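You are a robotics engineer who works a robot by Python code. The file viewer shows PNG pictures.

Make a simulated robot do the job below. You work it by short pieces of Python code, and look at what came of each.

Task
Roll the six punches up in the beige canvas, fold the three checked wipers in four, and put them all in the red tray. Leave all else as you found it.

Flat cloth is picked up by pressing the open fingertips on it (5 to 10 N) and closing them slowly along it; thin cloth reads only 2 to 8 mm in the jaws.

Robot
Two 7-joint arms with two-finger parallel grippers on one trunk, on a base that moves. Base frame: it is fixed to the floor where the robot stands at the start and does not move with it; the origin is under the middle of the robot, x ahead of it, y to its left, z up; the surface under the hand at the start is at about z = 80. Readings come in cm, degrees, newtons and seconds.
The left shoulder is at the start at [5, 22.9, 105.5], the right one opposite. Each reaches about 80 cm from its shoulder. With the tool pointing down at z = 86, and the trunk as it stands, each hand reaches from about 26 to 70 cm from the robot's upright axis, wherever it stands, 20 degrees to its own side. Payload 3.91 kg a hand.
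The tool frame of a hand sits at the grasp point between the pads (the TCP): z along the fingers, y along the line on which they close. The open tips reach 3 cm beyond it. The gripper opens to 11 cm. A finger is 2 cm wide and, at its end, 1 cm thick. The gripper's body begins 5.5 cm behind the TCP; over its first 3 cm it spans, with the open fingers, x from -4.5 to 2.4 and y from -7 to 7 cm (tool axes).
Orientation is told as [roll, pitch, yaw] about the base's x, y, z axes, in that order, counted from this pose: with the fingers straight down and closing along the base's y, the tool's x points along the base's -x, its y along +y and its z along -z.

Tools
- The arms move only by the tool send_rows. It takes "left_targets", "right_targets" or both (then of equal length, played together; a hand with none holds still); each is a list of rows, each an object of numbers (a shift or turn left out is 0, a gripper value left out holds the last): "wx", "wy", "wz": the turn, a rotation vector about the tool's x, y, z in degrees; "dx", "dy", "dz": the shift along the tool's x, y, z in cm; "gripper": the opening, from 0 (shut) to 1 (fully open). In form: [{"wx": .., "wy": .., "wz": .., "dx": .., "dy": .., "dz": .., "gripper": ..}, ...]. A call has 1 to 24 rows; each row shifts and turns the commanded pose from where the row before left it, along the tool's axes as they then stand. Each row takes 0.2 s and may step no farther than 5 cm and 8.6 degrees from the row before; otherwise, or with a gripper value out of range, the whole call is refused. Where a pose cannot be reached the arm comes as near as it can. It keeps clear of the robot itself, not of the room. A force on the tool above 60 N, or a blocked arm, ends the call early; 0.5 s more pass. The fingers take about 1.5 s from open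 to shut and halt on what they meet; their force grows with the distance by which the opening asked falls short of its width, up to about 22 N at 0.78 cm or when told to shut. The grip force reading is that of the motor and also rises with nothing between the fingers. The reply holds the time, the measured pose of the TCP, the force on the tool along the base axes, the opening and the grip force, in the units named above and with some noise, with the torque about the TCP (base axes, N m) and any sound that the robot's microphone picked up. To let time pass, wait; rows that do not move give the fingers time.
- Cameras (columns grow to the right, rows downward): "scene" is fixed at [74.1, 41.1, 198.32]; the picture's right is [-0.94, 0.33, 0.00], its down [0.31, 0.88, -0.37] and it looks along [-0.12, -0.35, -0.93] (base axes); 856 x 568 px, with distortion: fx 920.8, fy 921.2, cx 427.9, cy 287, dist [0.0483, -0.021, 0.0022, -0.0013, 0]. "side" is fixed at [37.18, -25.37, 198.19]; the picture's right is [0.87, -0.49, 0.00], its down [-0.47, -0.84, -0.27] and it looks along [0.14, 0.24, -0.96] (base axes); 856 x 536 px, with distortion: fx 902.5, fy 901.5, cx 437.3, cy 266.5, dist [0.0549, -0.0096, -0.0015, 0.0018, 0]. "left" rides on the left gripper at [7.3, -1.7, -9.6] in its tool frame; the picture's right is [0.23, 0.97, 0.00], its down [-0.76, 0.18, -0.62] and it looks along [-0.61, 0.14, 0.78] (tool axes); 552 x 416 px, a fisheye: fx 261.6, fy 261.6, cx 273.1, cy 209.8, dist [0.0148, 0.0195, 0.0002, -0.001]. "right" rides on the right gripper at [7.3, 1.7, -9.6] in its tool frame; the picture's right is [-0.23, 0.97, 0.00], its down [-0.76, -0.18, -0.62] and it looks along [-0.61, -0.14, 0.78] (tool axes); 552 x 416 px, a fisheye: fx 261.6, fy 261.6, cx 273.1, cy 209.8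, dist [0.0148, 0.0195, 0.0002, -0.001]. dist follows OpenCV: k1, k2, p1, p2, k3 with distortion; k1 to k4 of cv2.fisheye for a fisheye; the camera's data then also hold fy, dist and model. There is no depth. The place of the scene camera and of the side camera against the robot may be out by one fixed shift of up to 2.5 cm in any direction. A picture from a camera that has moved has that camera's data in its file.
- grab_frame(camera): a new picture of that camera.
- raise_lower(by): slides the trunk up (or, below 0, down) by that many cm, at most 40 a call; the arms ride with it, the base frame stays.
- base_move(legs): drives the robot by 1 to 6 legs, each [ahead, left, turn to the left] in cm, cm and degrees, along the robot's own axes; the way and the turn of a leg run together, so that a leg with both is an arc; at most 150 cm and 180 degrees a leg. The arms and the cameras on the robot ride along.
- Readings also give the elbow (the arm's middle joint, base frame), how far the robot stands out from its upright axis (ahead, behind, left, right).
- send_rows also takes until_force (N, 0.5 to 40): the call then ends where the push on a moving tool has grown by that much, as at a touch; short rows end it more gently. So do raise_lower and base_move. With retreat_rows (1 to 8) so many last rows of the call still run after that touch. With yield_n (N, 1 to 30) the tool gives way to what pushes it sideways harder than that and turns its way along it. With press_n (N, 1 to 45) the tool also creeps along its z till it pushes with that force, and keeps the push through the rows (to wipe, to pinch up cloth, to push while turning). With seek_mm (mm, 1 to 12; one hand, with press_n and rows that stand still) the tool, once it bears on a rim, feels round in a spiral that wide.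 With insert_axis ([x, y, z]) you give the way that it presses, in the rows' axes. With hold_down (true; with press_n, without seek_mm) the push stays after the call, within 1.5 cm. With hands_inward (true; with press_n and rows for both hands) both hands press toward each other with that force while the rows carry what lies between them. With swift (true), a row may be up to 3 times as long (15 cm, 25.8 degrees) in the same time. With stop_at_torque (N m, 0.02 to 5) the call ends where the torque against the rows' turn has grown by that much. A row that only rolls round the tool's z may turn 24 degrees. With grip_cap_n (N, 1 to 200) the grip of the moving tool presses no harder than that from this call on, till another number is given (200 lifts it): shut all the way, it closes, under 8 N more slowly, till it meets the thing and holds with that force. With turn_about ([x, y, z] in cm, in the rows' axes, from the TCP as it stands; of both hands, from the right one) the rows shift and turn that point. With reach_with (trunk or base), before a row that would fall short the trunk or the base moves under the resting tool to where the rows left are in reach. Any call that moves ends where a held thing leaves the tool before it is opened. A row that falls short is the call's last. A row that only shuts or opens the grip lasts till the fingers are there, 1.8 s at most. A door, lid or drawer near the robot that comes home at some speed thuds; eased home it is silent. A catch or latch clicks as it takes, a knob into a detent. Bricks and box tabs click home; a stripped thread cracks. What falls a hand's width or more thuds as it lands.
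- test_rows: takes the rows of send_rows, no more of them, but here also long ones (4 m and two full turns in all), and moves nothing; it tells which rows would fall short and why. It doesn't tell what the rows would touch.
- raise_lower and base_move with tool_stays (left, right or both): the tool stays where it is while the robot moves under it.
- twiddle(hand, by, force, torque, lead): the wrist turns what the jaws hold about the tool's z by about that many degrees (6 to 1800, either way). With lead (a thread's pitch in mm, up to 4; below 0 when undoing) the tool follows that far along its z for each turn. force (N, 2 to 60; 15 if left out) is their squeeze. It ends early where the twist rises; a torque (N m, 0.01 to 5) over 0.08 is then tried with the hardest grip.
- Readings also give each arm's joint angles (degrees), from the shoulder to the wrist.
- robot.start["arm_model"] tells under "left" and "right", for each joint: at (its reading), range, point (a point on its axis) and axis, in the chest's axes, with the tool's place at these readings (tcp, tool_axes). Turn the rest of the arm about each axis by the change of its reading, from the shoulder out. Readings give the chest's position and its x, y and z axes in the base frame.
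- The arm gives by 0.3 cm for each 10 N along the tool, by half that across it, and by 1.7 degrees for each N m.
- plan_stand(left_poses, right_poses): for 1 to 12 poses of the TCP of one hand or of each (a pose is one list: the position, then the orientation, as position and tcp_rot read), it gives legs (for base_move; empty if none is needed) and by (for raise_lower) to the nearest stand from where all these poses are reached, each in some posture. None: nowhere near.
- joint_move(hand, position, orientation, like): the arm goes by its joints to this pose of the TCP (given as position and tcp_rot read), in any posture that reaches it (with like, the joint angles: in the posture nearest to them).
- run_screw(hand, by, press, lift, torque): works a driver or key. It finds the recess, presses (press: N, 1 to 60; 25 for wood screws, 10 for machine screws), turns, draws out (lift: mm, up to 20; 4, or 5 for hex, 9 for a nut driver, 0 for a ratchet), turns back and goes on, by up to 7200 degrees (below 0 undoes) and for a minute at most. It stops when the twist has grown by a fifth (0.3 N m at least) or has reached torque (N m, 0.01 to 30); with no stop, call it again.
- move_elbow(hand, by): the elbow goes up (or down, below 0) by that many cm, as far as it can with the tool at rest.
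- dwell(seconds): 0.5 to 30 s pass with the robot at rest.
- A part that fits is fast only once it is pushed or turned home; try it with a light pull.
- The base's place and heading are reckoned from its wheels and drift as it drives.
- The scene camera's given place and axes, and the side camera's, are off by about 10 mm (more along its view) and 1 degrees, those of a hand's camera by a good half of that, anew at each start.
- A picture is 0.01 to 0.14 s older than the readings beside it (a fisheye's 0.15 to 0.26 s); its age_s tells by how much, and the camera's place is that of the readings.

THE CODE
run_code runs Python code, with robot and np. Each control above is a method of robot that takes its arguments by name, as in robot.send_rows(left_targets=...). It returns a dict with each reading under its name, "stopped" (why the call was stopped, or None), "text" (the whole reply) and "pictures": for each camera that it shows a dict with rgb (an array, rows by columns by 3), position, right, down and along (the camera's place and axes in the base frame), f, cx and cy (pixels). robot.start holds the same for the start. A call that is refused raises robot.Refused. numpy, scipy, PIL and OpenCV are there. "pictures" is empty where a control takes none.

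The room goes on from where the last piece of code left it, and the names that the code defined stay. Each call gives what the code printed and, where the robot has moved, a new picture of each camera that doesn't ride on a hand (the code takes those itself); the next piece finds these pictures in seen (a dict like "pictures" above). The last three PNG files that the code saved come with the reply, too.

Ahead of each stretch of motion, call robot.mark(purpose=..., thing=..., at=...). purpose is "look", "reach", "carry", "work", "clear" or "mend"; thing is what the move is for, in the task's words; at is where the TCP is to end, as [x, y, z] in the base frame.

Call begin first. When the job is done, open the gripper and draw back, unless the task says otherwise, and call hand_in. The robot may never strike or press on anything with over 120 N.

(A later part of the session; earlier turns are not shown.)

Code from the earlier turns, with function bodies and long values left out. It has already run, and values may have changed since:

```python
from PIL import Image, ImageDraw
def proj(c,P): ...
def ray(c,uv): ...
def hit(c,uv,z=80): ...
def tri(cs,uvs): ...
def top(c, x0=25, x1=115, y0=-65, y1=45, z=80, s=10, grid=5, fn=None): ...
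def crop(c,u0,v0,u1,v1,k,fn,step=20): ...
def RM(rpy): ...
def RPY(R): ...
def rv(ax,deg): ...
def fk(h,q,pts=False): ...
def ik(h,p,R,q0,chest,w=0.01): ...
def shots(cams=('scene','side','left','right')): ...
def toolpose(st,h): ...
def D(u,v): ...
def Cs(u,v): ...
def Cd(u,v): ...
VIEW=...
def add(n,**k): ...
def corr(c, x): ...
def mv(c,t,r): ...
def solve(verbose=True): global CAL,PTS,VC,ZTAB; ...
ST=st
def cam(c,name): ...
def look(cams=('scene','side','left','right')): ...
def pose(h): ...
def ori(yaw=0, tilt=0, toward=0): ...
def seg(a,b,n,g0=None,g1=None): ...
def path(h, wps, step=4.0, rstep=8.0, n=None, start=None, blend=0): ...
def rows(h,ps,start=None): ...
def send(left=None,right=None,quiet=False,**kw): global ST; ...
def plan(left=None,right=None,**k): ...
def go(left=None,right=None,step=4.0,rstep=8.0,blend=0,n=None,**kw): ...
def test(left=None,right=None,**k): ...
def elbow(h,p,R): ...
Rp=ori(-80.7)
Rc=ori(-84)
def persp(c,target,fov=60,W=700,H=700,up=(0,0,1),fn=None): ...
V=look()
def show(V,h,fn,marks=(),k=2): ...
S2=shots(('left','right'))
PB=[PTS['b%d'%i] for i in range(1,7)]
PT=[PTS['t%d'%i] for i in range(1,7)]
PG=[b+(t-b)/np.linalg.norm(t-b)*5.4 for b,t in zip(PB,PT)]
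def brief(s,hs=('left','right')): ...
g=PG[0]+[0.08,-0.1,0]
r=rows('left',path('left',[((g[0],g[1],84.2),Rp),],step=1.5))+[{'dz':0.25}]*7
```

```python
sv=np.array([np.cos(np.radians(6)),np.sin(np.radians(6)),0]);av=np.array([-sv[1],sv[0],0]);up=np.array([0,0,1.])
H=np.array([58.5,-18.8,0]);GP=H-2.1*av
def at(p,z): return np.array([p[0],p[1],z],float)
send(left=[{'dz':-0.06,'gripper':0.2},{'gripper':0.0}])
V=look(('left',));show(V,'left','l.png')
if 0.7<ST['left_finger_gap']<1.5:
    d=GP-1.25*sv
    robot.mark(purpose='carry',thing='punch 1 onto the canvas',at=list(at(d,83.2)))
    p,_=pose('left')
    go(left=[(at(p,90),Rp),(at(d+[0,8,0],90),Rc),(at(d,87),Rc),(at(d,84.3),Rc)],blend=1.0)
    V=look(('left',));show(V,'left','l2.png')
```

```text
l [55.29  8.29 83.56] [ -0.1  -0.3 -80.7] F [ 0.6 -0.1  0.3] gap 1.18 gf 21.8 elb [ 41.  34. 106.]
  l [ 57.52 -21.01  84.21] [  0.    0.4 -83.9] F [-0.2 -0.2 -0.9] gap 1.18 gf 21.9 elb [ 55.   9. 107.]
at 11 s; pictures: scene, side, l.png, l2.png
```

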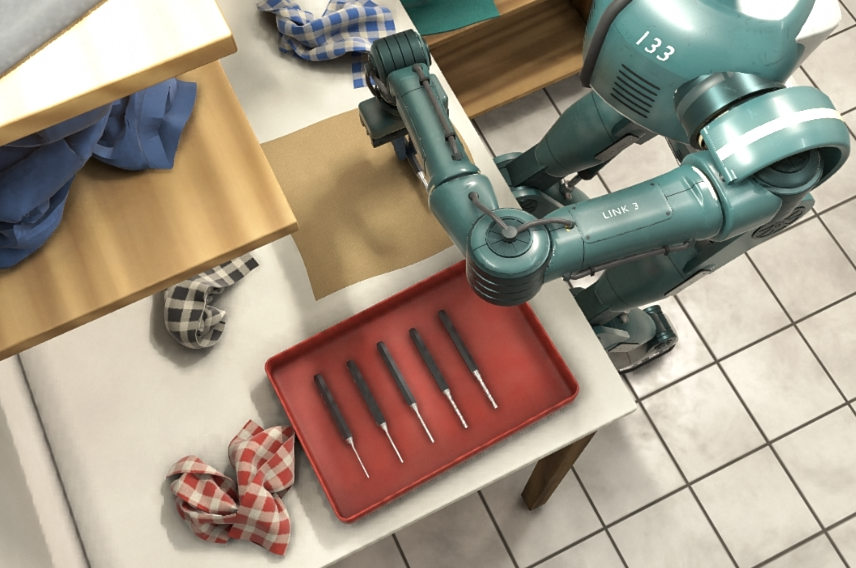

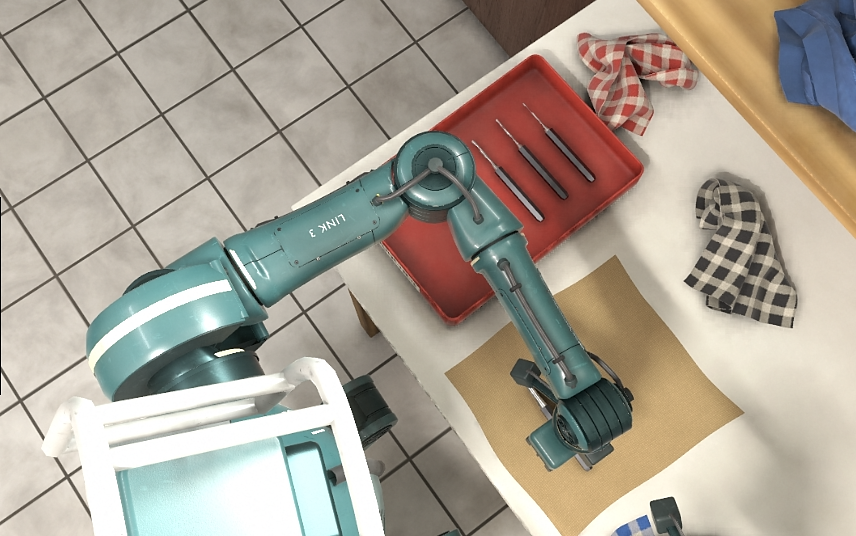

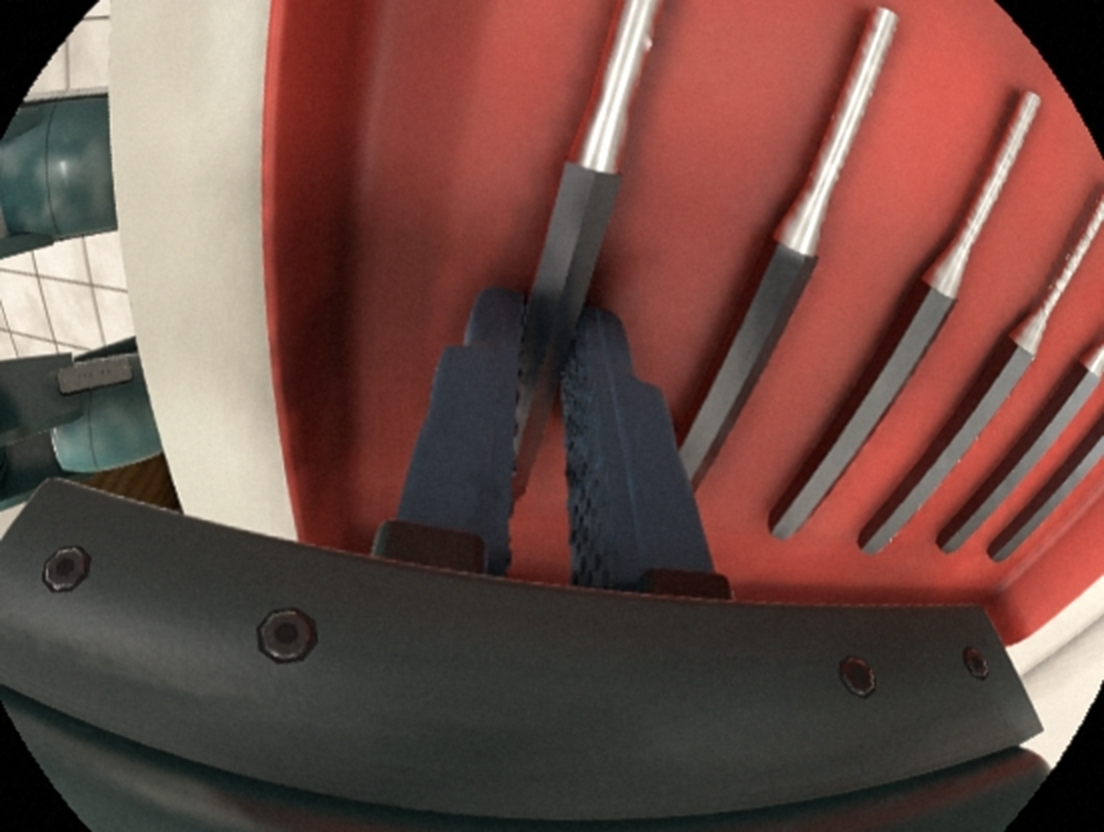

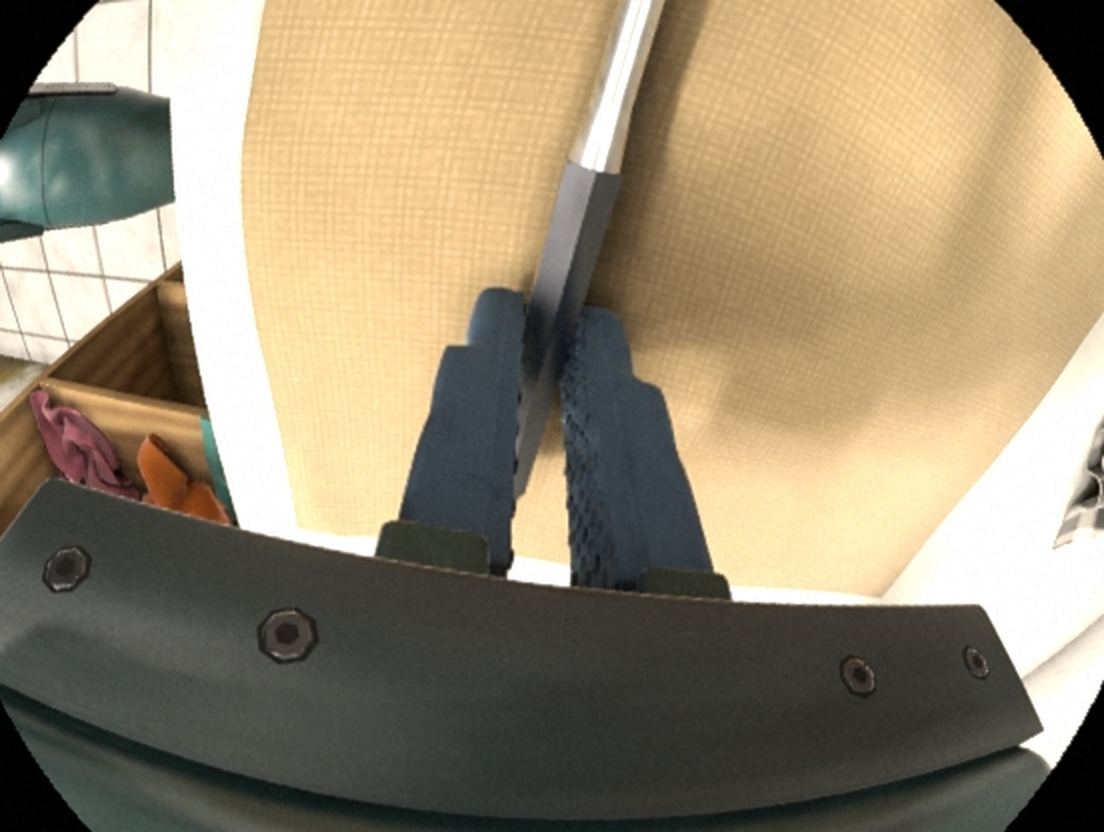

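```python
send(left=[{'dz':0.25}]*8,until_force=2)
ZC=ST['left_position'][2];P1=pose('left')[0];print('canvas touch',ZC)
send(left=[{'dz':-0.06,'gripper':2.2/11},{}],quiet=True)
def fetch(i):
    g=PG[i]+[0.08,-0.1,0]
    robot.mark(purpose='reach',thing='punch %d'%(i+1),at=list(at(g,83.65)))
    p,_=pose('left')
    go(left=[(at(p,p[2]+2.5),None),(at(p+[0,5,0],89.5),Rc,3.2),(at(g-[0,3,0],89.5),Rp),(at(g,87),Rp),(at(g,84.6),Rp)],blend=0.8,quiet=True)
    return look(('left','side','scene'))
V=fetch(1);brief(ST,['left']);show(V,'left','l.png',PB+PT+PG)
top(V['side'],x0=44,x1=84,y0=-38,y1=2,z=80.6,s=20,grid=2,fn='a.png');
```

```text
l [ 57.52 -21.03  83.29] [  0.    0.4 -83.9] F [0.4 0.2 0.7] gap 1.18 gf 21.8 elb [ 55.   9. 106.]
  ! stopped in row 6 (left hand): the force on the tool changed by as much as was asked; the commanded pose now lies on the row's line, as far along as the tool got ["stopped in row 6 (left hand): the force on the tool changed by as much as was asked; the commanded pose now lies on the row's line, as far along as the tool got"]
canvas touch 83.29
  l [59.9   8.65 84.48] [  0.   -0.1 -80.7] F [ 0.1 -0.2  0. ] gap 3.18 gf 0.0 elb [ 42.  33. 106.]
at 16 s; pictures: scene, side, l.png, a.png
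```

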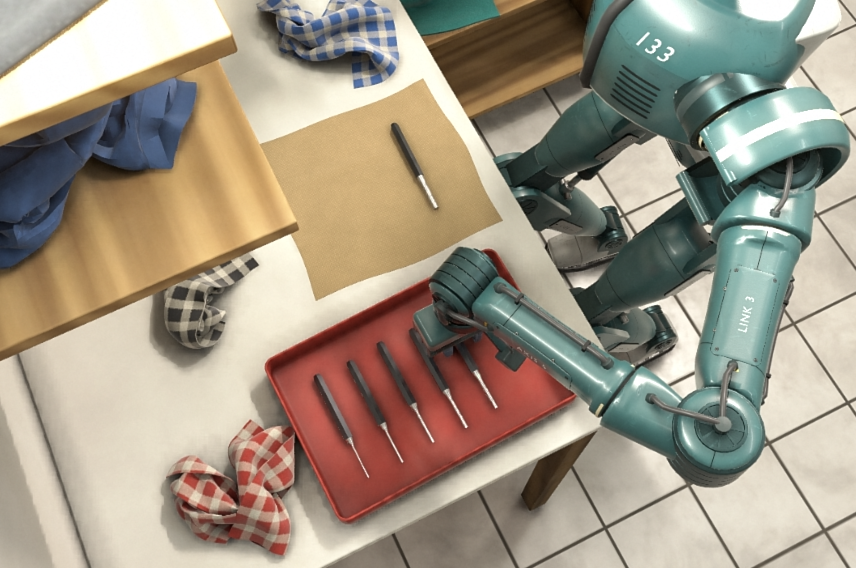

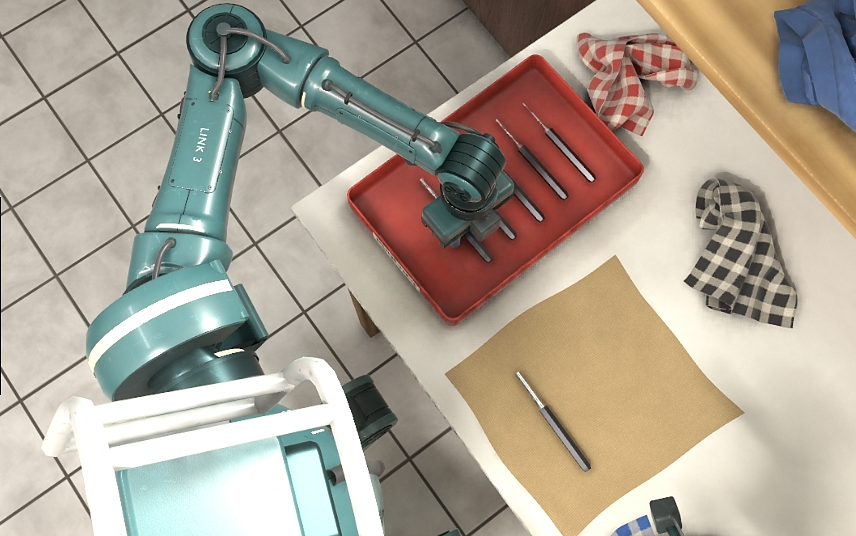

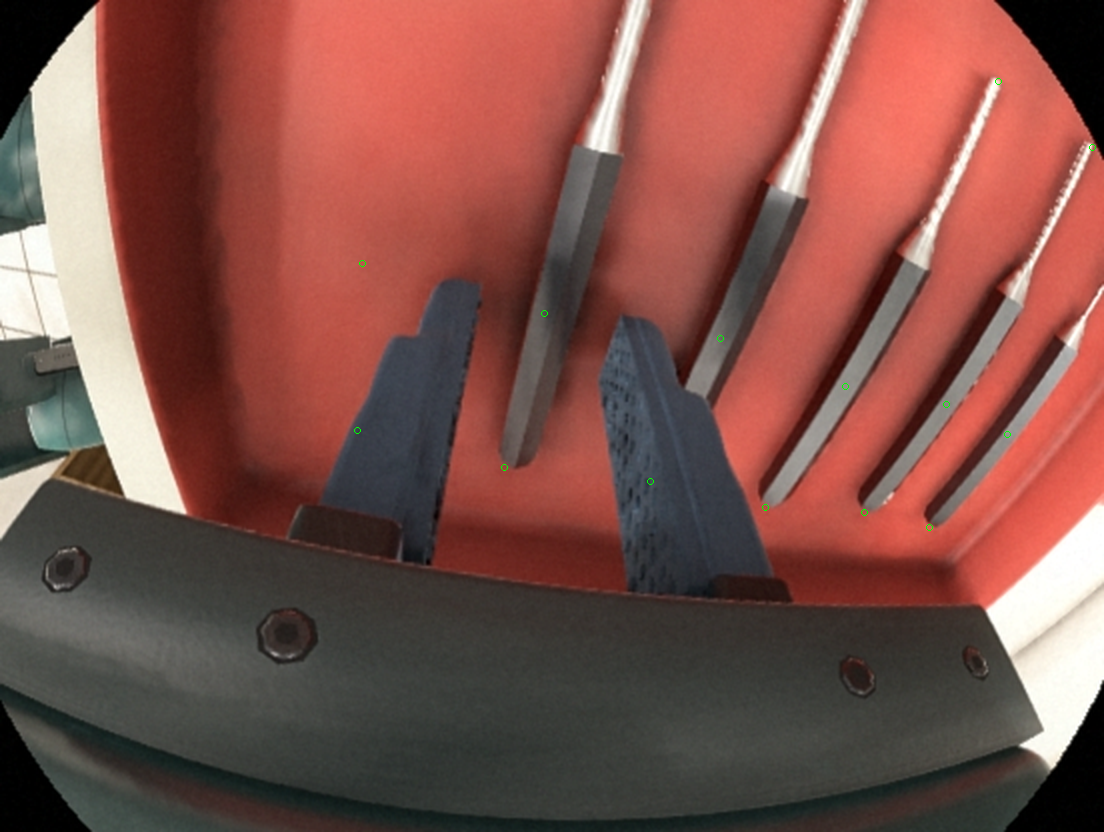

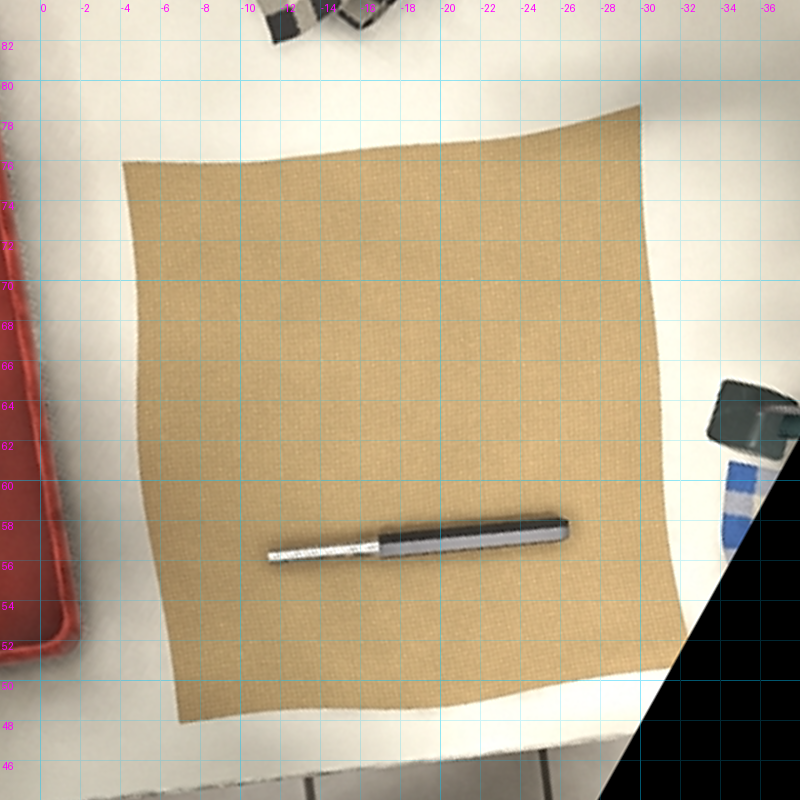

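```python
def grip_punch(i,z=83.64):
    p,_=pose('left');g=PG[i]+[0.12,0.05,0]
    go(left=[(at(g,z),Rp)],step=0.35,until_force=3,quiet=True)
    r=[{'gripper':0.0}]
    if ST['stopped']: r=[{'dz':-0.08,'gripper':0.2}]+r
    send(left=r); return 0.8<ST['left_finger_gap']<1.4
def lay(i,d,z):
    robot.mark(purpose='carry',thing='punch %d onto the canvas'%(i+1),at=list(at(d,z)))
    p,_=pose('left')
    go(left=[(at(p,90),Rp),(at(d+[0,8,0],90),Rc),(at(d,88.5),Rc),(at(d,z+1.0),Rc)],blend=1.0,quiet=True)
    go(left=[(at(d,z),Rc)],step=0.3,until_force=2)
if grip_punch(1):
    lay(1,P1+1.27*sv,84.4)
    V=look(('left',));show(V,'left','l.png')
    send(left=[{'dz':-0.05 if ST['stopped'] else 0,'gripper':1.7/11},{}],quiet=True)
    V=look(('left',));show(V,'left','l2.png')
    V=fetch(2);brief(ST,['left'])
    top(V['side'],x0=48,x1=68,y0=-34,y1=-4,z=80.6,s=35,grid=2,fn='a.png');
```

```text
l [60.01  8.76 83.71] [  0.    0.  -80.6] F [ 0.1  0.2 -0.1] gap 1.18 gf 21.9 elb [ 42.  33. 105.]
  l [ 58.81 -20.84  84.45] [ -0.2  -0.3 -84.3] F [ 0.2 -0.1 -1. ] gap 1.18 gf 22.3 elb [ 55.   9. 106.]
  l [64.36  9.84 84.6 ] [  0.2  -0.2 -80.8] F [ 0.2 -0.1  0.1] gap 3.18 gf 0.1 elb [ 44.  32. 106.]
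at 24 s; pictures: scene, side, l.png, l2.png, a.png
```

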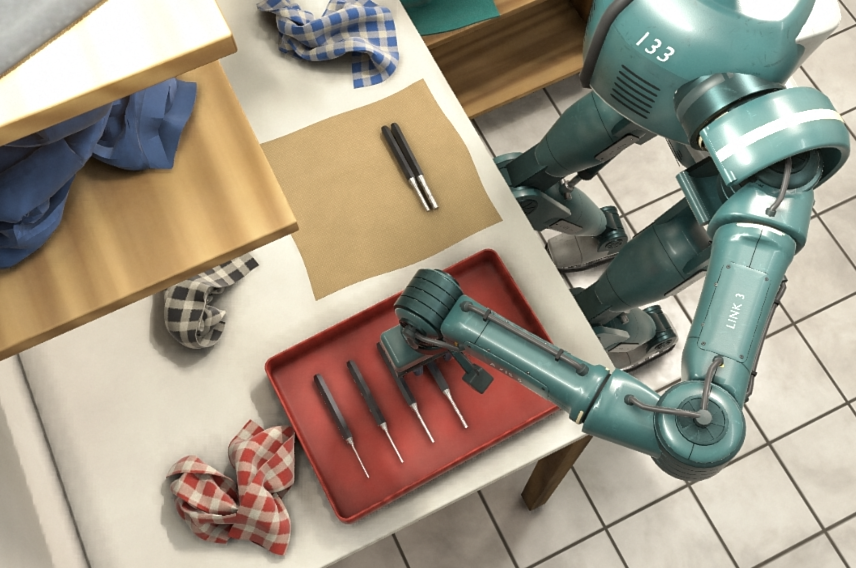

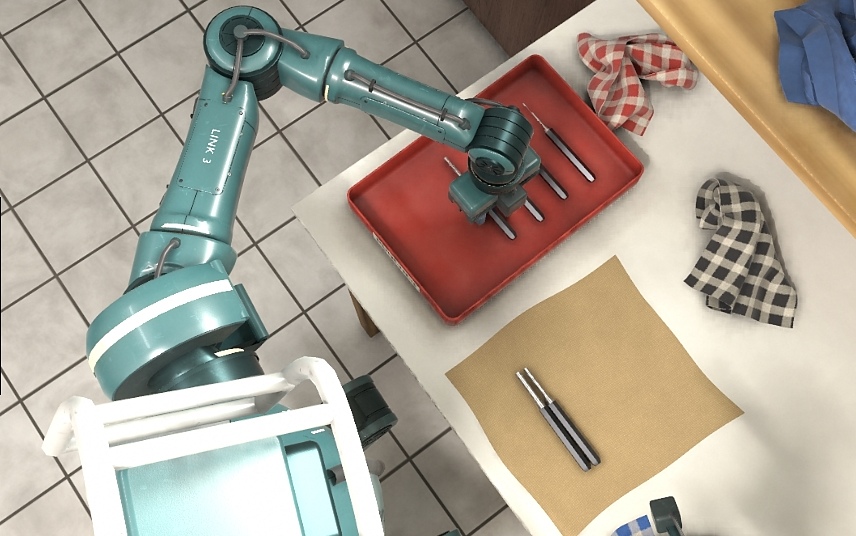

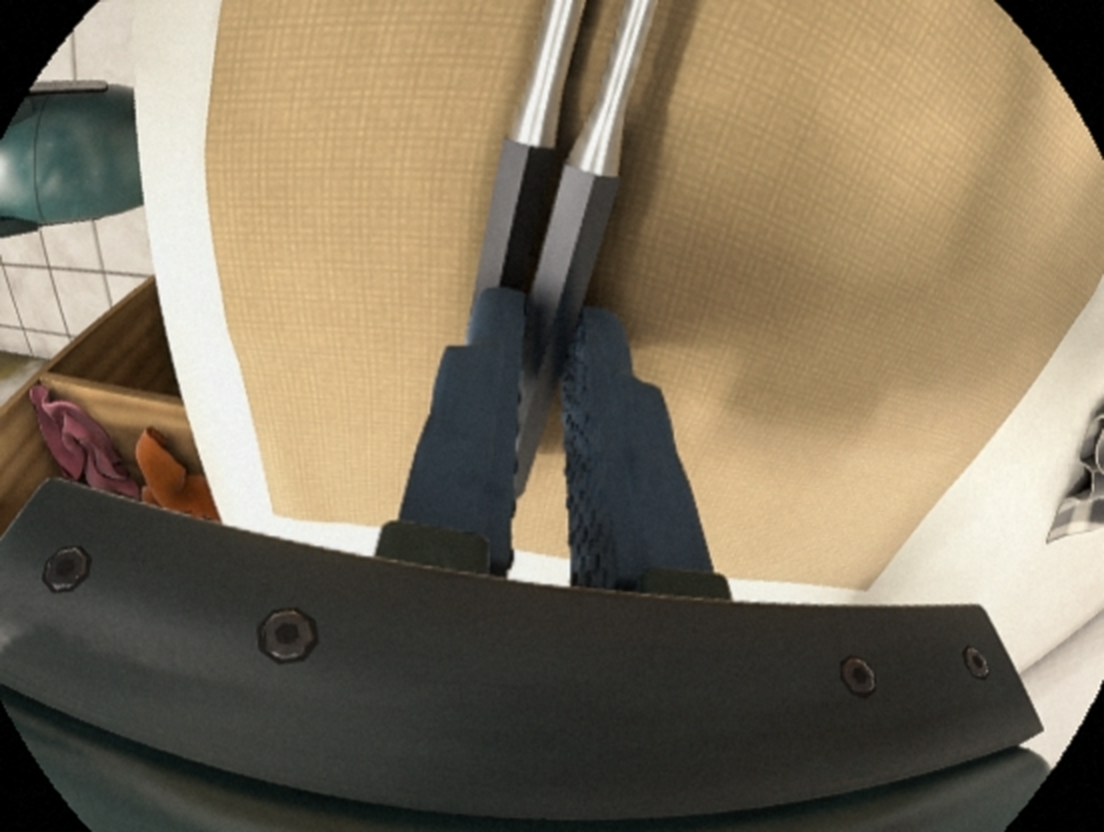

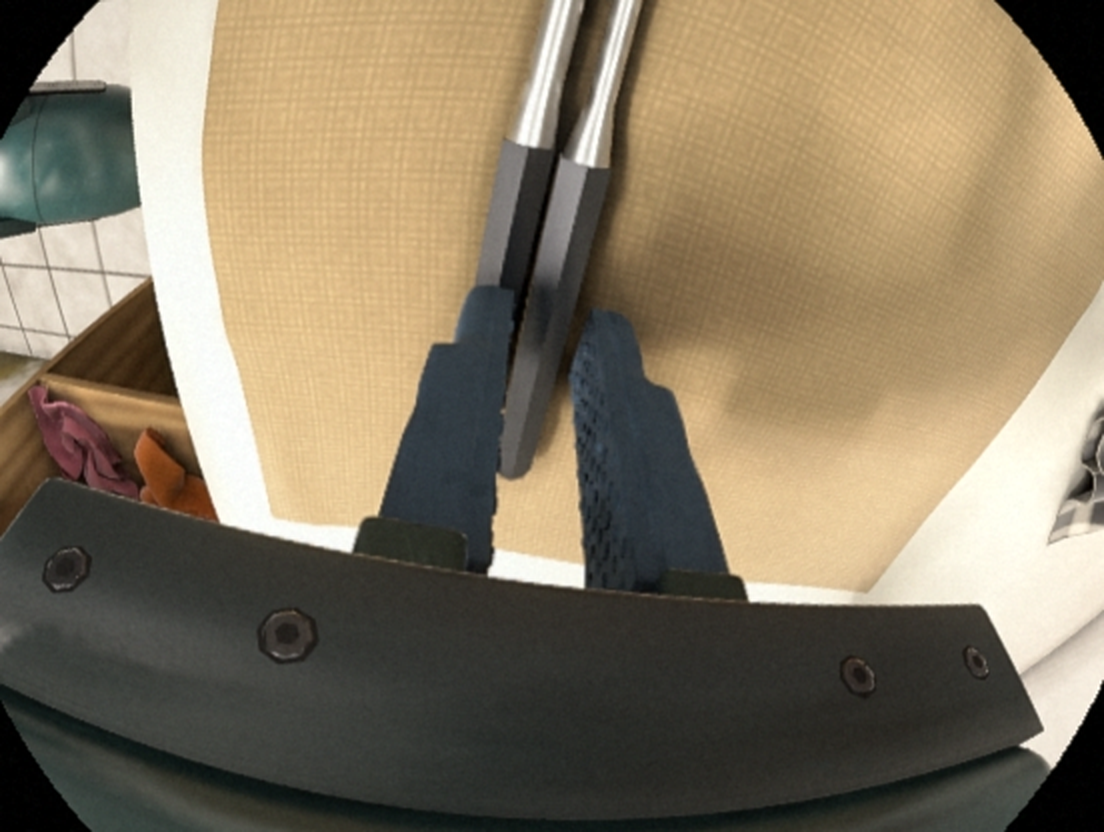

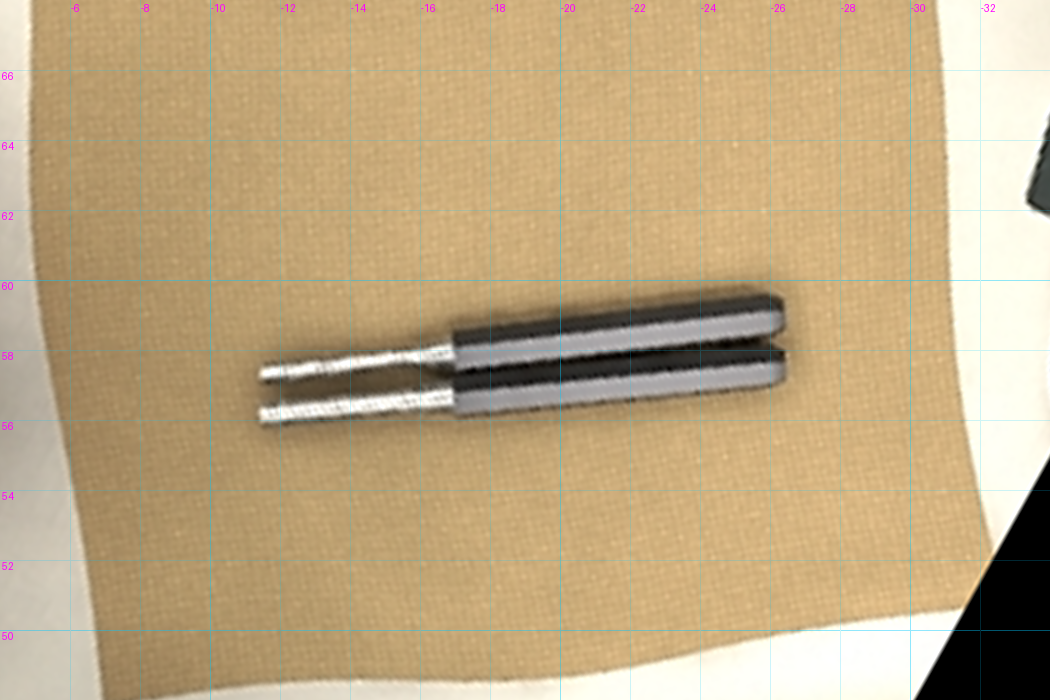

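```python
if grip_punch(2):
    lay(2,P1+2.55*sv,84.4)
    send(left=[{'dz':-0.05 if ST['stopped'] else 0,'gripper':1.7/11},{}],quiet=True)
    V=look(('left',));show(V,'left','l.png')
    V=fetch(3);brief(ST,['left'])
    top(V['side'],x0=48,x1=68,y0=-34,y1=-4,z=80.6,s=35,grid=2,fn='a.png');
    if grip_punch(3):
        lay(3,P1+0.62*sv,84.35)
        V=look(('left',));show(V,'left','l2.png')
```

```text
l [64.54  9.93 83.65] [ -0.3   0.1 -80.8] F [ 0.2 -0.2  0.2] gap 1.18 gf 21.9 elb [ 44.  32. 106.]
  l [ 60.03 -20.83  84.44] [ -0.1  -0.2 -84.2] F [ 0.1 -0.3 -0.8] gap 1.18 gf 21.5 elb [ 55.   9. 106.]
  l [69.04 10.2  84.74] [  0.1  -0.1 -80.8] F [ 0.2 -0.1  0.2] gap 3.18 gf 0.0 elb [ 46.  30. 106.]
  l [69.08 10.29 83.63] [  0.1   0.  -80.8] F [ 0.  -0.3  0.3] gap 1.18 gf 22.5 elb [ 46.  30. 106.]
  l [ 58.17 -20.99  84.37] [  0.   -0.2 -84.1] F [ 0.1  0.  -0.8] gap 1.18 gf 22.0 elb [ 55.   9. 106.]
at 38 s; pictures: scene, side, l.png, a.png, l2.png
```

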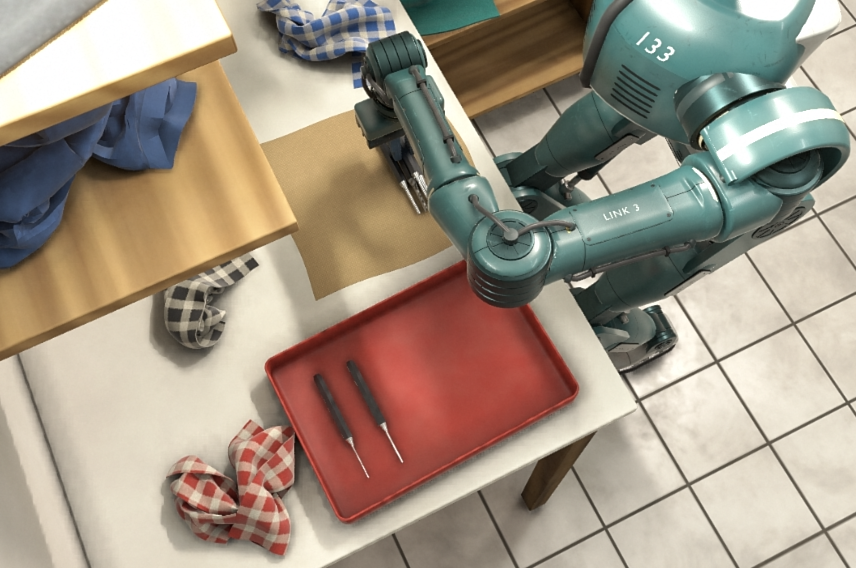

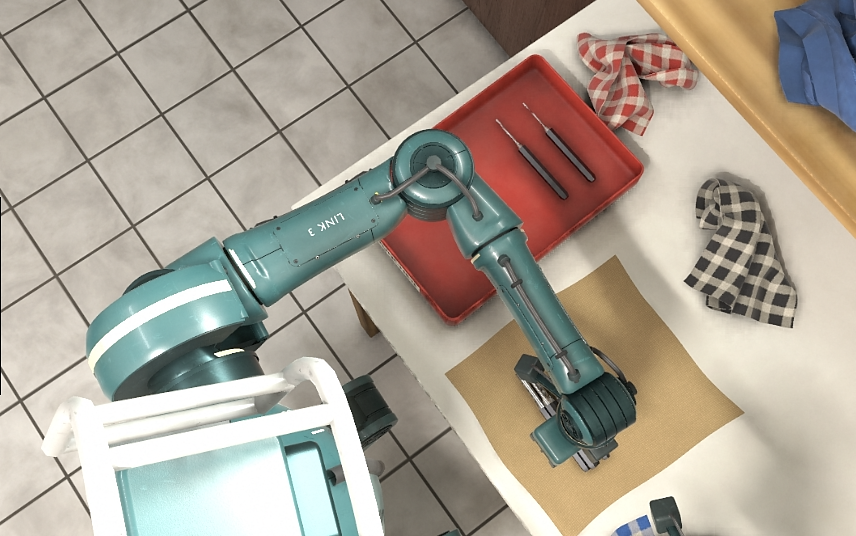

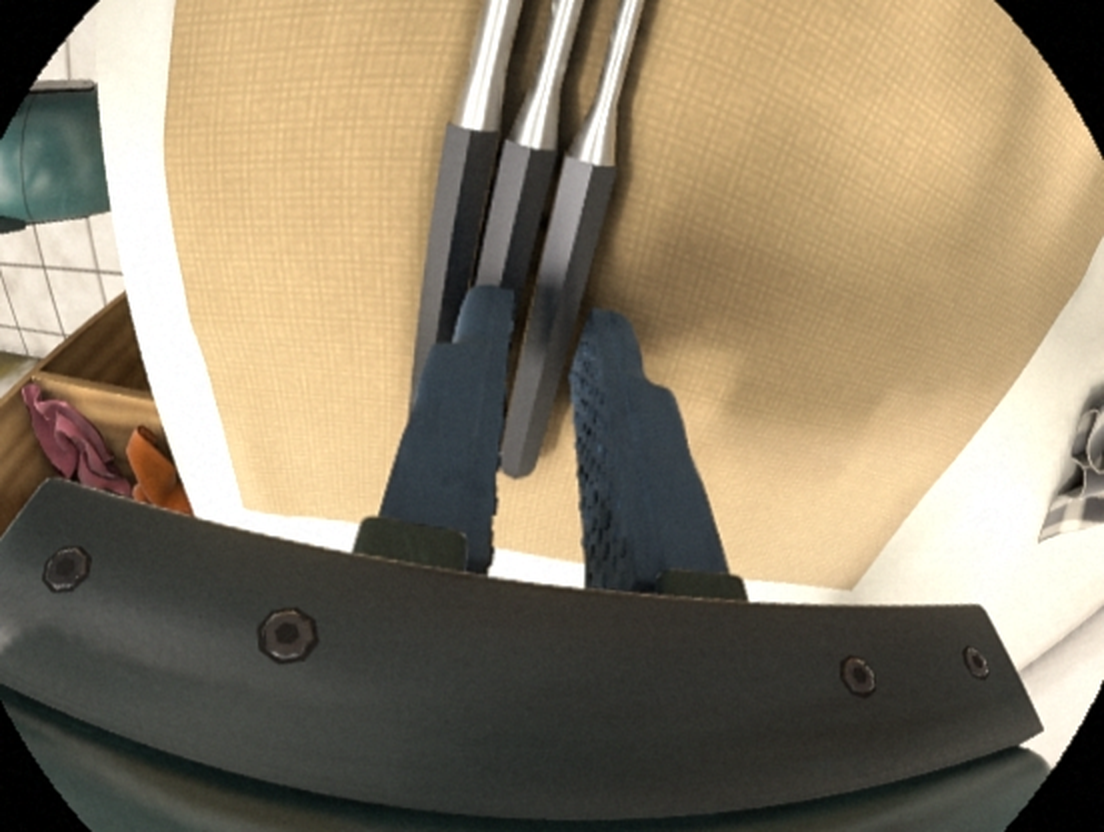

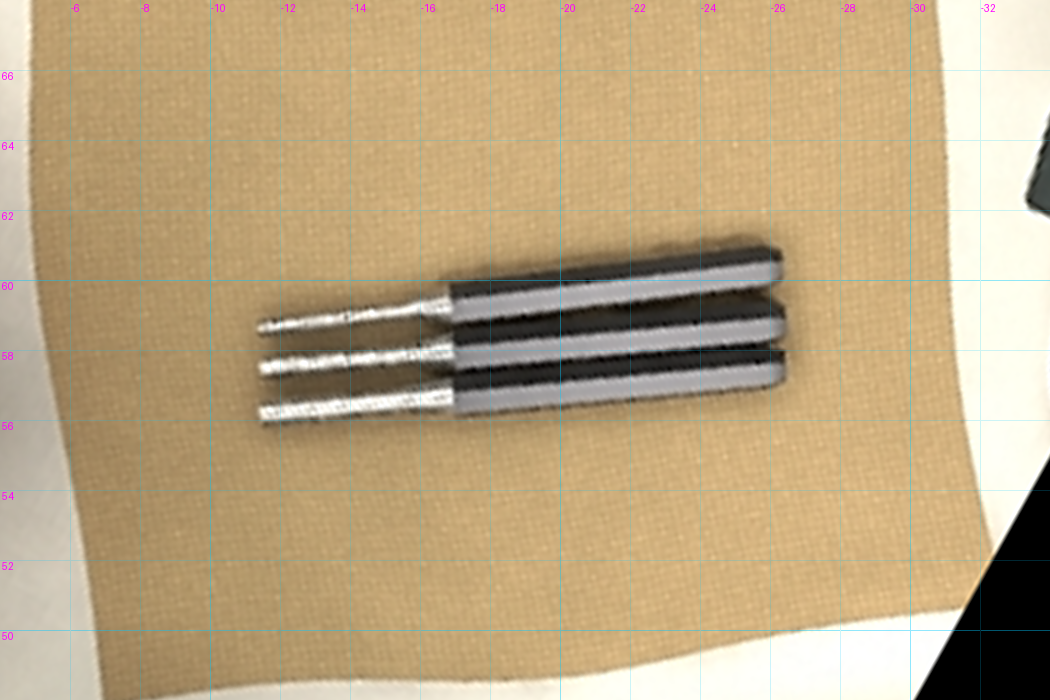

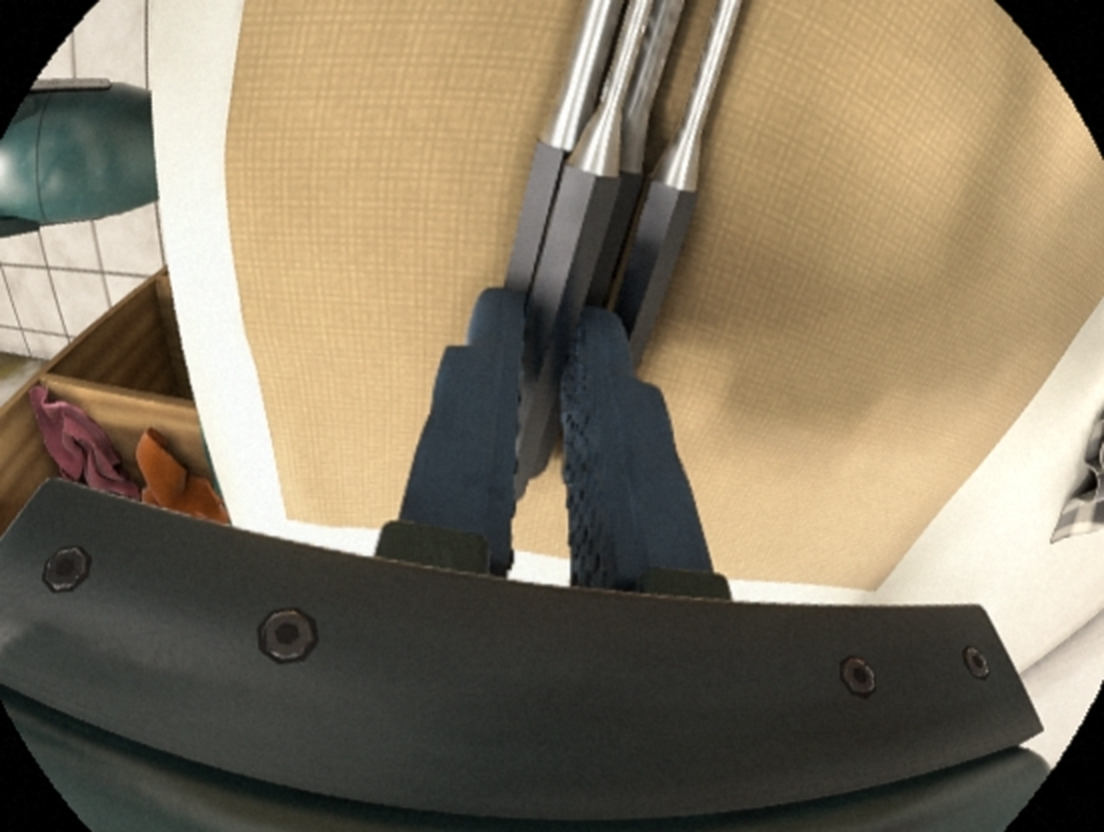

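```python
send(left=[{'gripper':1.7/11},{}],quiet=True)
V=look(('left',));show(V,'left','l.png')
V=fetch(4);brief(ST,['left'])
top(V['side'],x0=48,x1=68,y0=-34,y1=-4,z=80.6,s=35,grid=2,fn='a.png');
```

```text
l [73.58 11.28 84.54] [ -0.3   0.  -81.1] F [ 0.1 -0.2 -0.1] gap 3.18 gf 0.0 elb [ 48.  27. 106.]
at 42 s; pictures: scene, side, l.png, a.png
```

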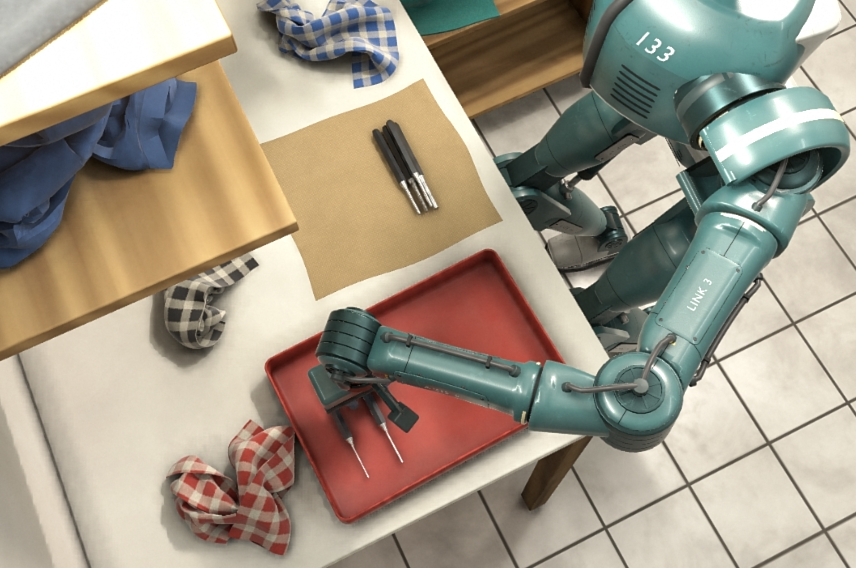

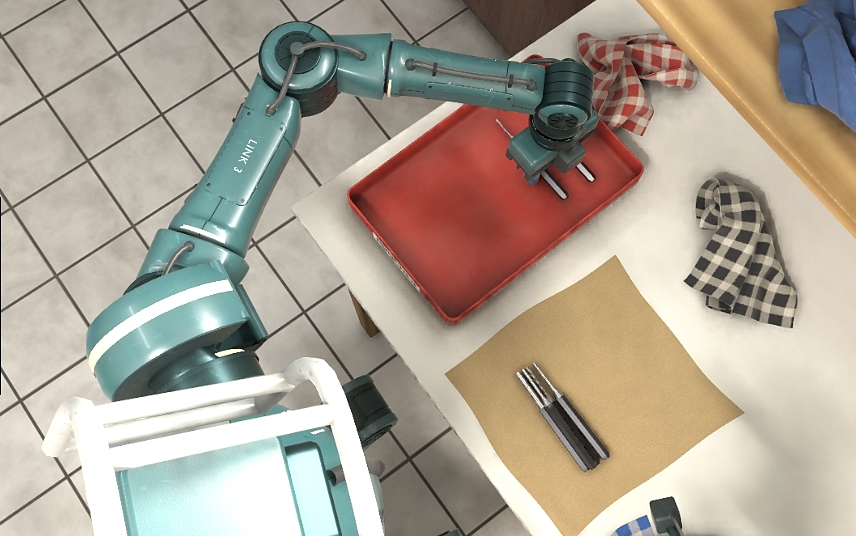

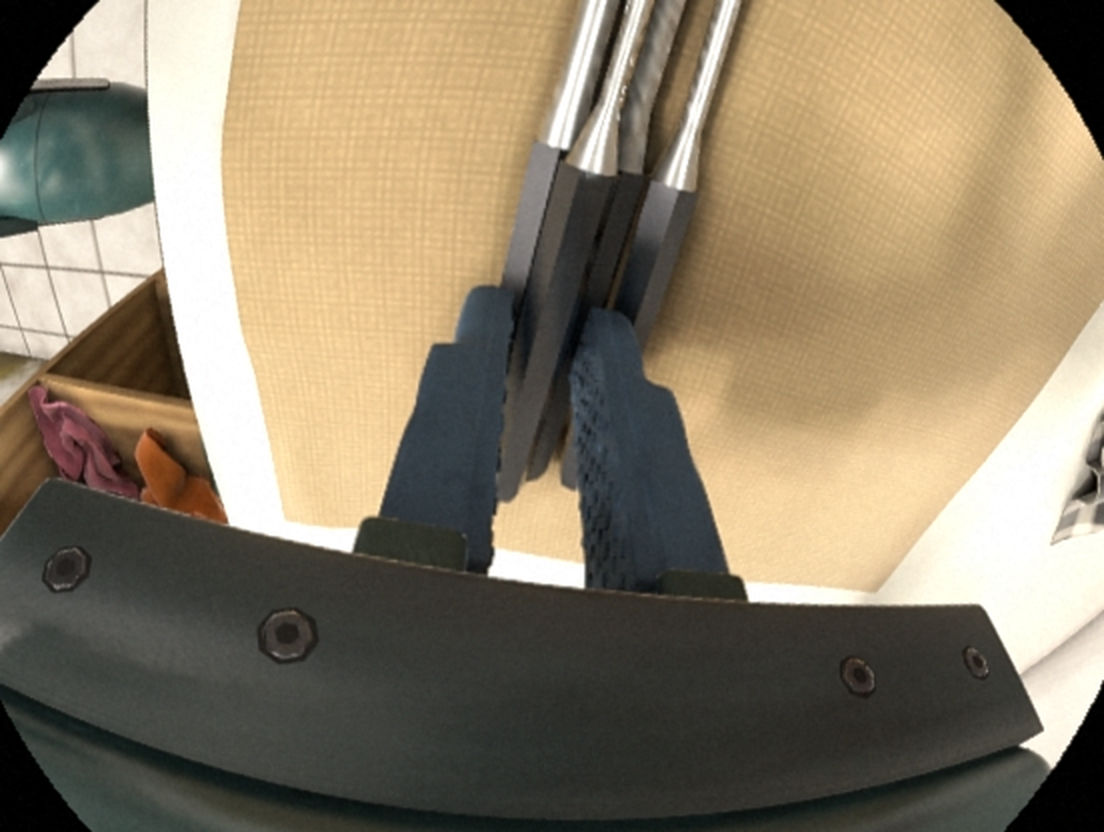

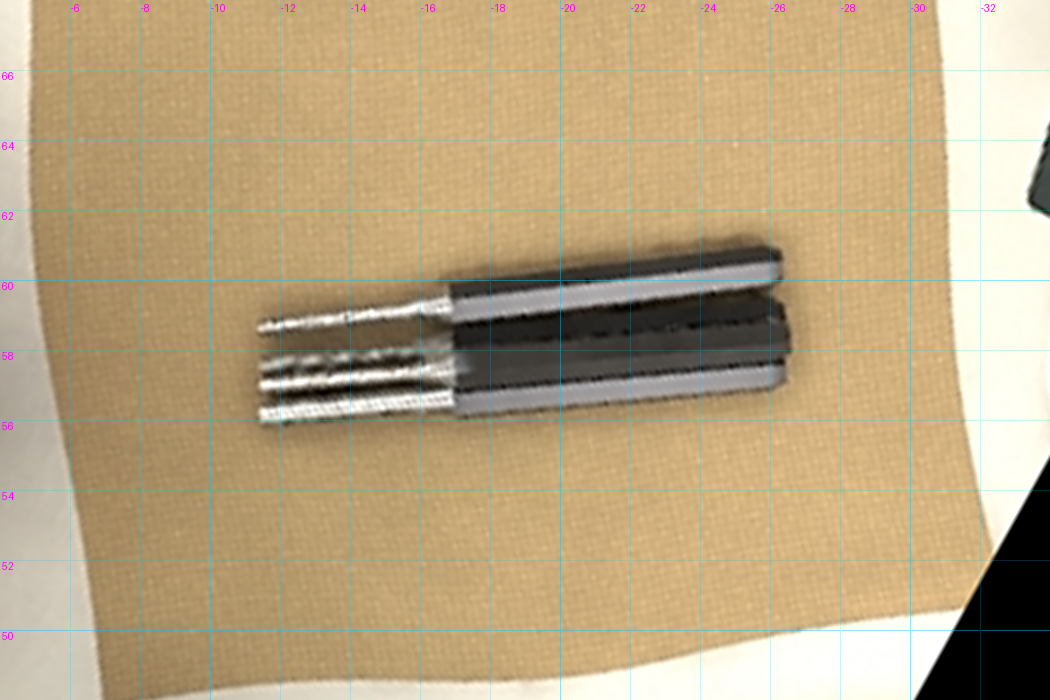

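```python
if grip_punch(4):
    lay(4,P1+1.98*sv,85.45)
    send(left=[{'dz':-0.05 if ST['stopped'] else 0,'gripper':1.7/11},{}],quiet=True)
    V=look(('left',));show(V,'left','l.png')
    V=fetch(5);brief(ST,['left'])
    top(V['side'],x0=48,x1=68,y0=-34,y1=-4,z=81.2,s=35,grid=2,fn='a.png');show(V,'left','l2.png')
```

```text
l [73.63 11.39 83.69] [  0.2  -0.2 -80.6] F [ 0.2 -0.5 -0.1] gap 1.18 gf 21.8 elb [ 48.  27. 105.]
  l [ 59.42 -20.79  85.54] [ -0.3  -0.2 -84.2] F [ 0.   0.1 -1.4] gap 1.18 gf 22.1 elb [ 55.   9. 107.]
  l [78.17 11.73 84.78] [  0.2   0.1 -80.6] F [0.3 0.1 0.2] gap 3.18 gf 0.1 elb [ 51.  24. 106.]
at 52 s; pictures: scene, side, l.png, a.png, l2.png
```

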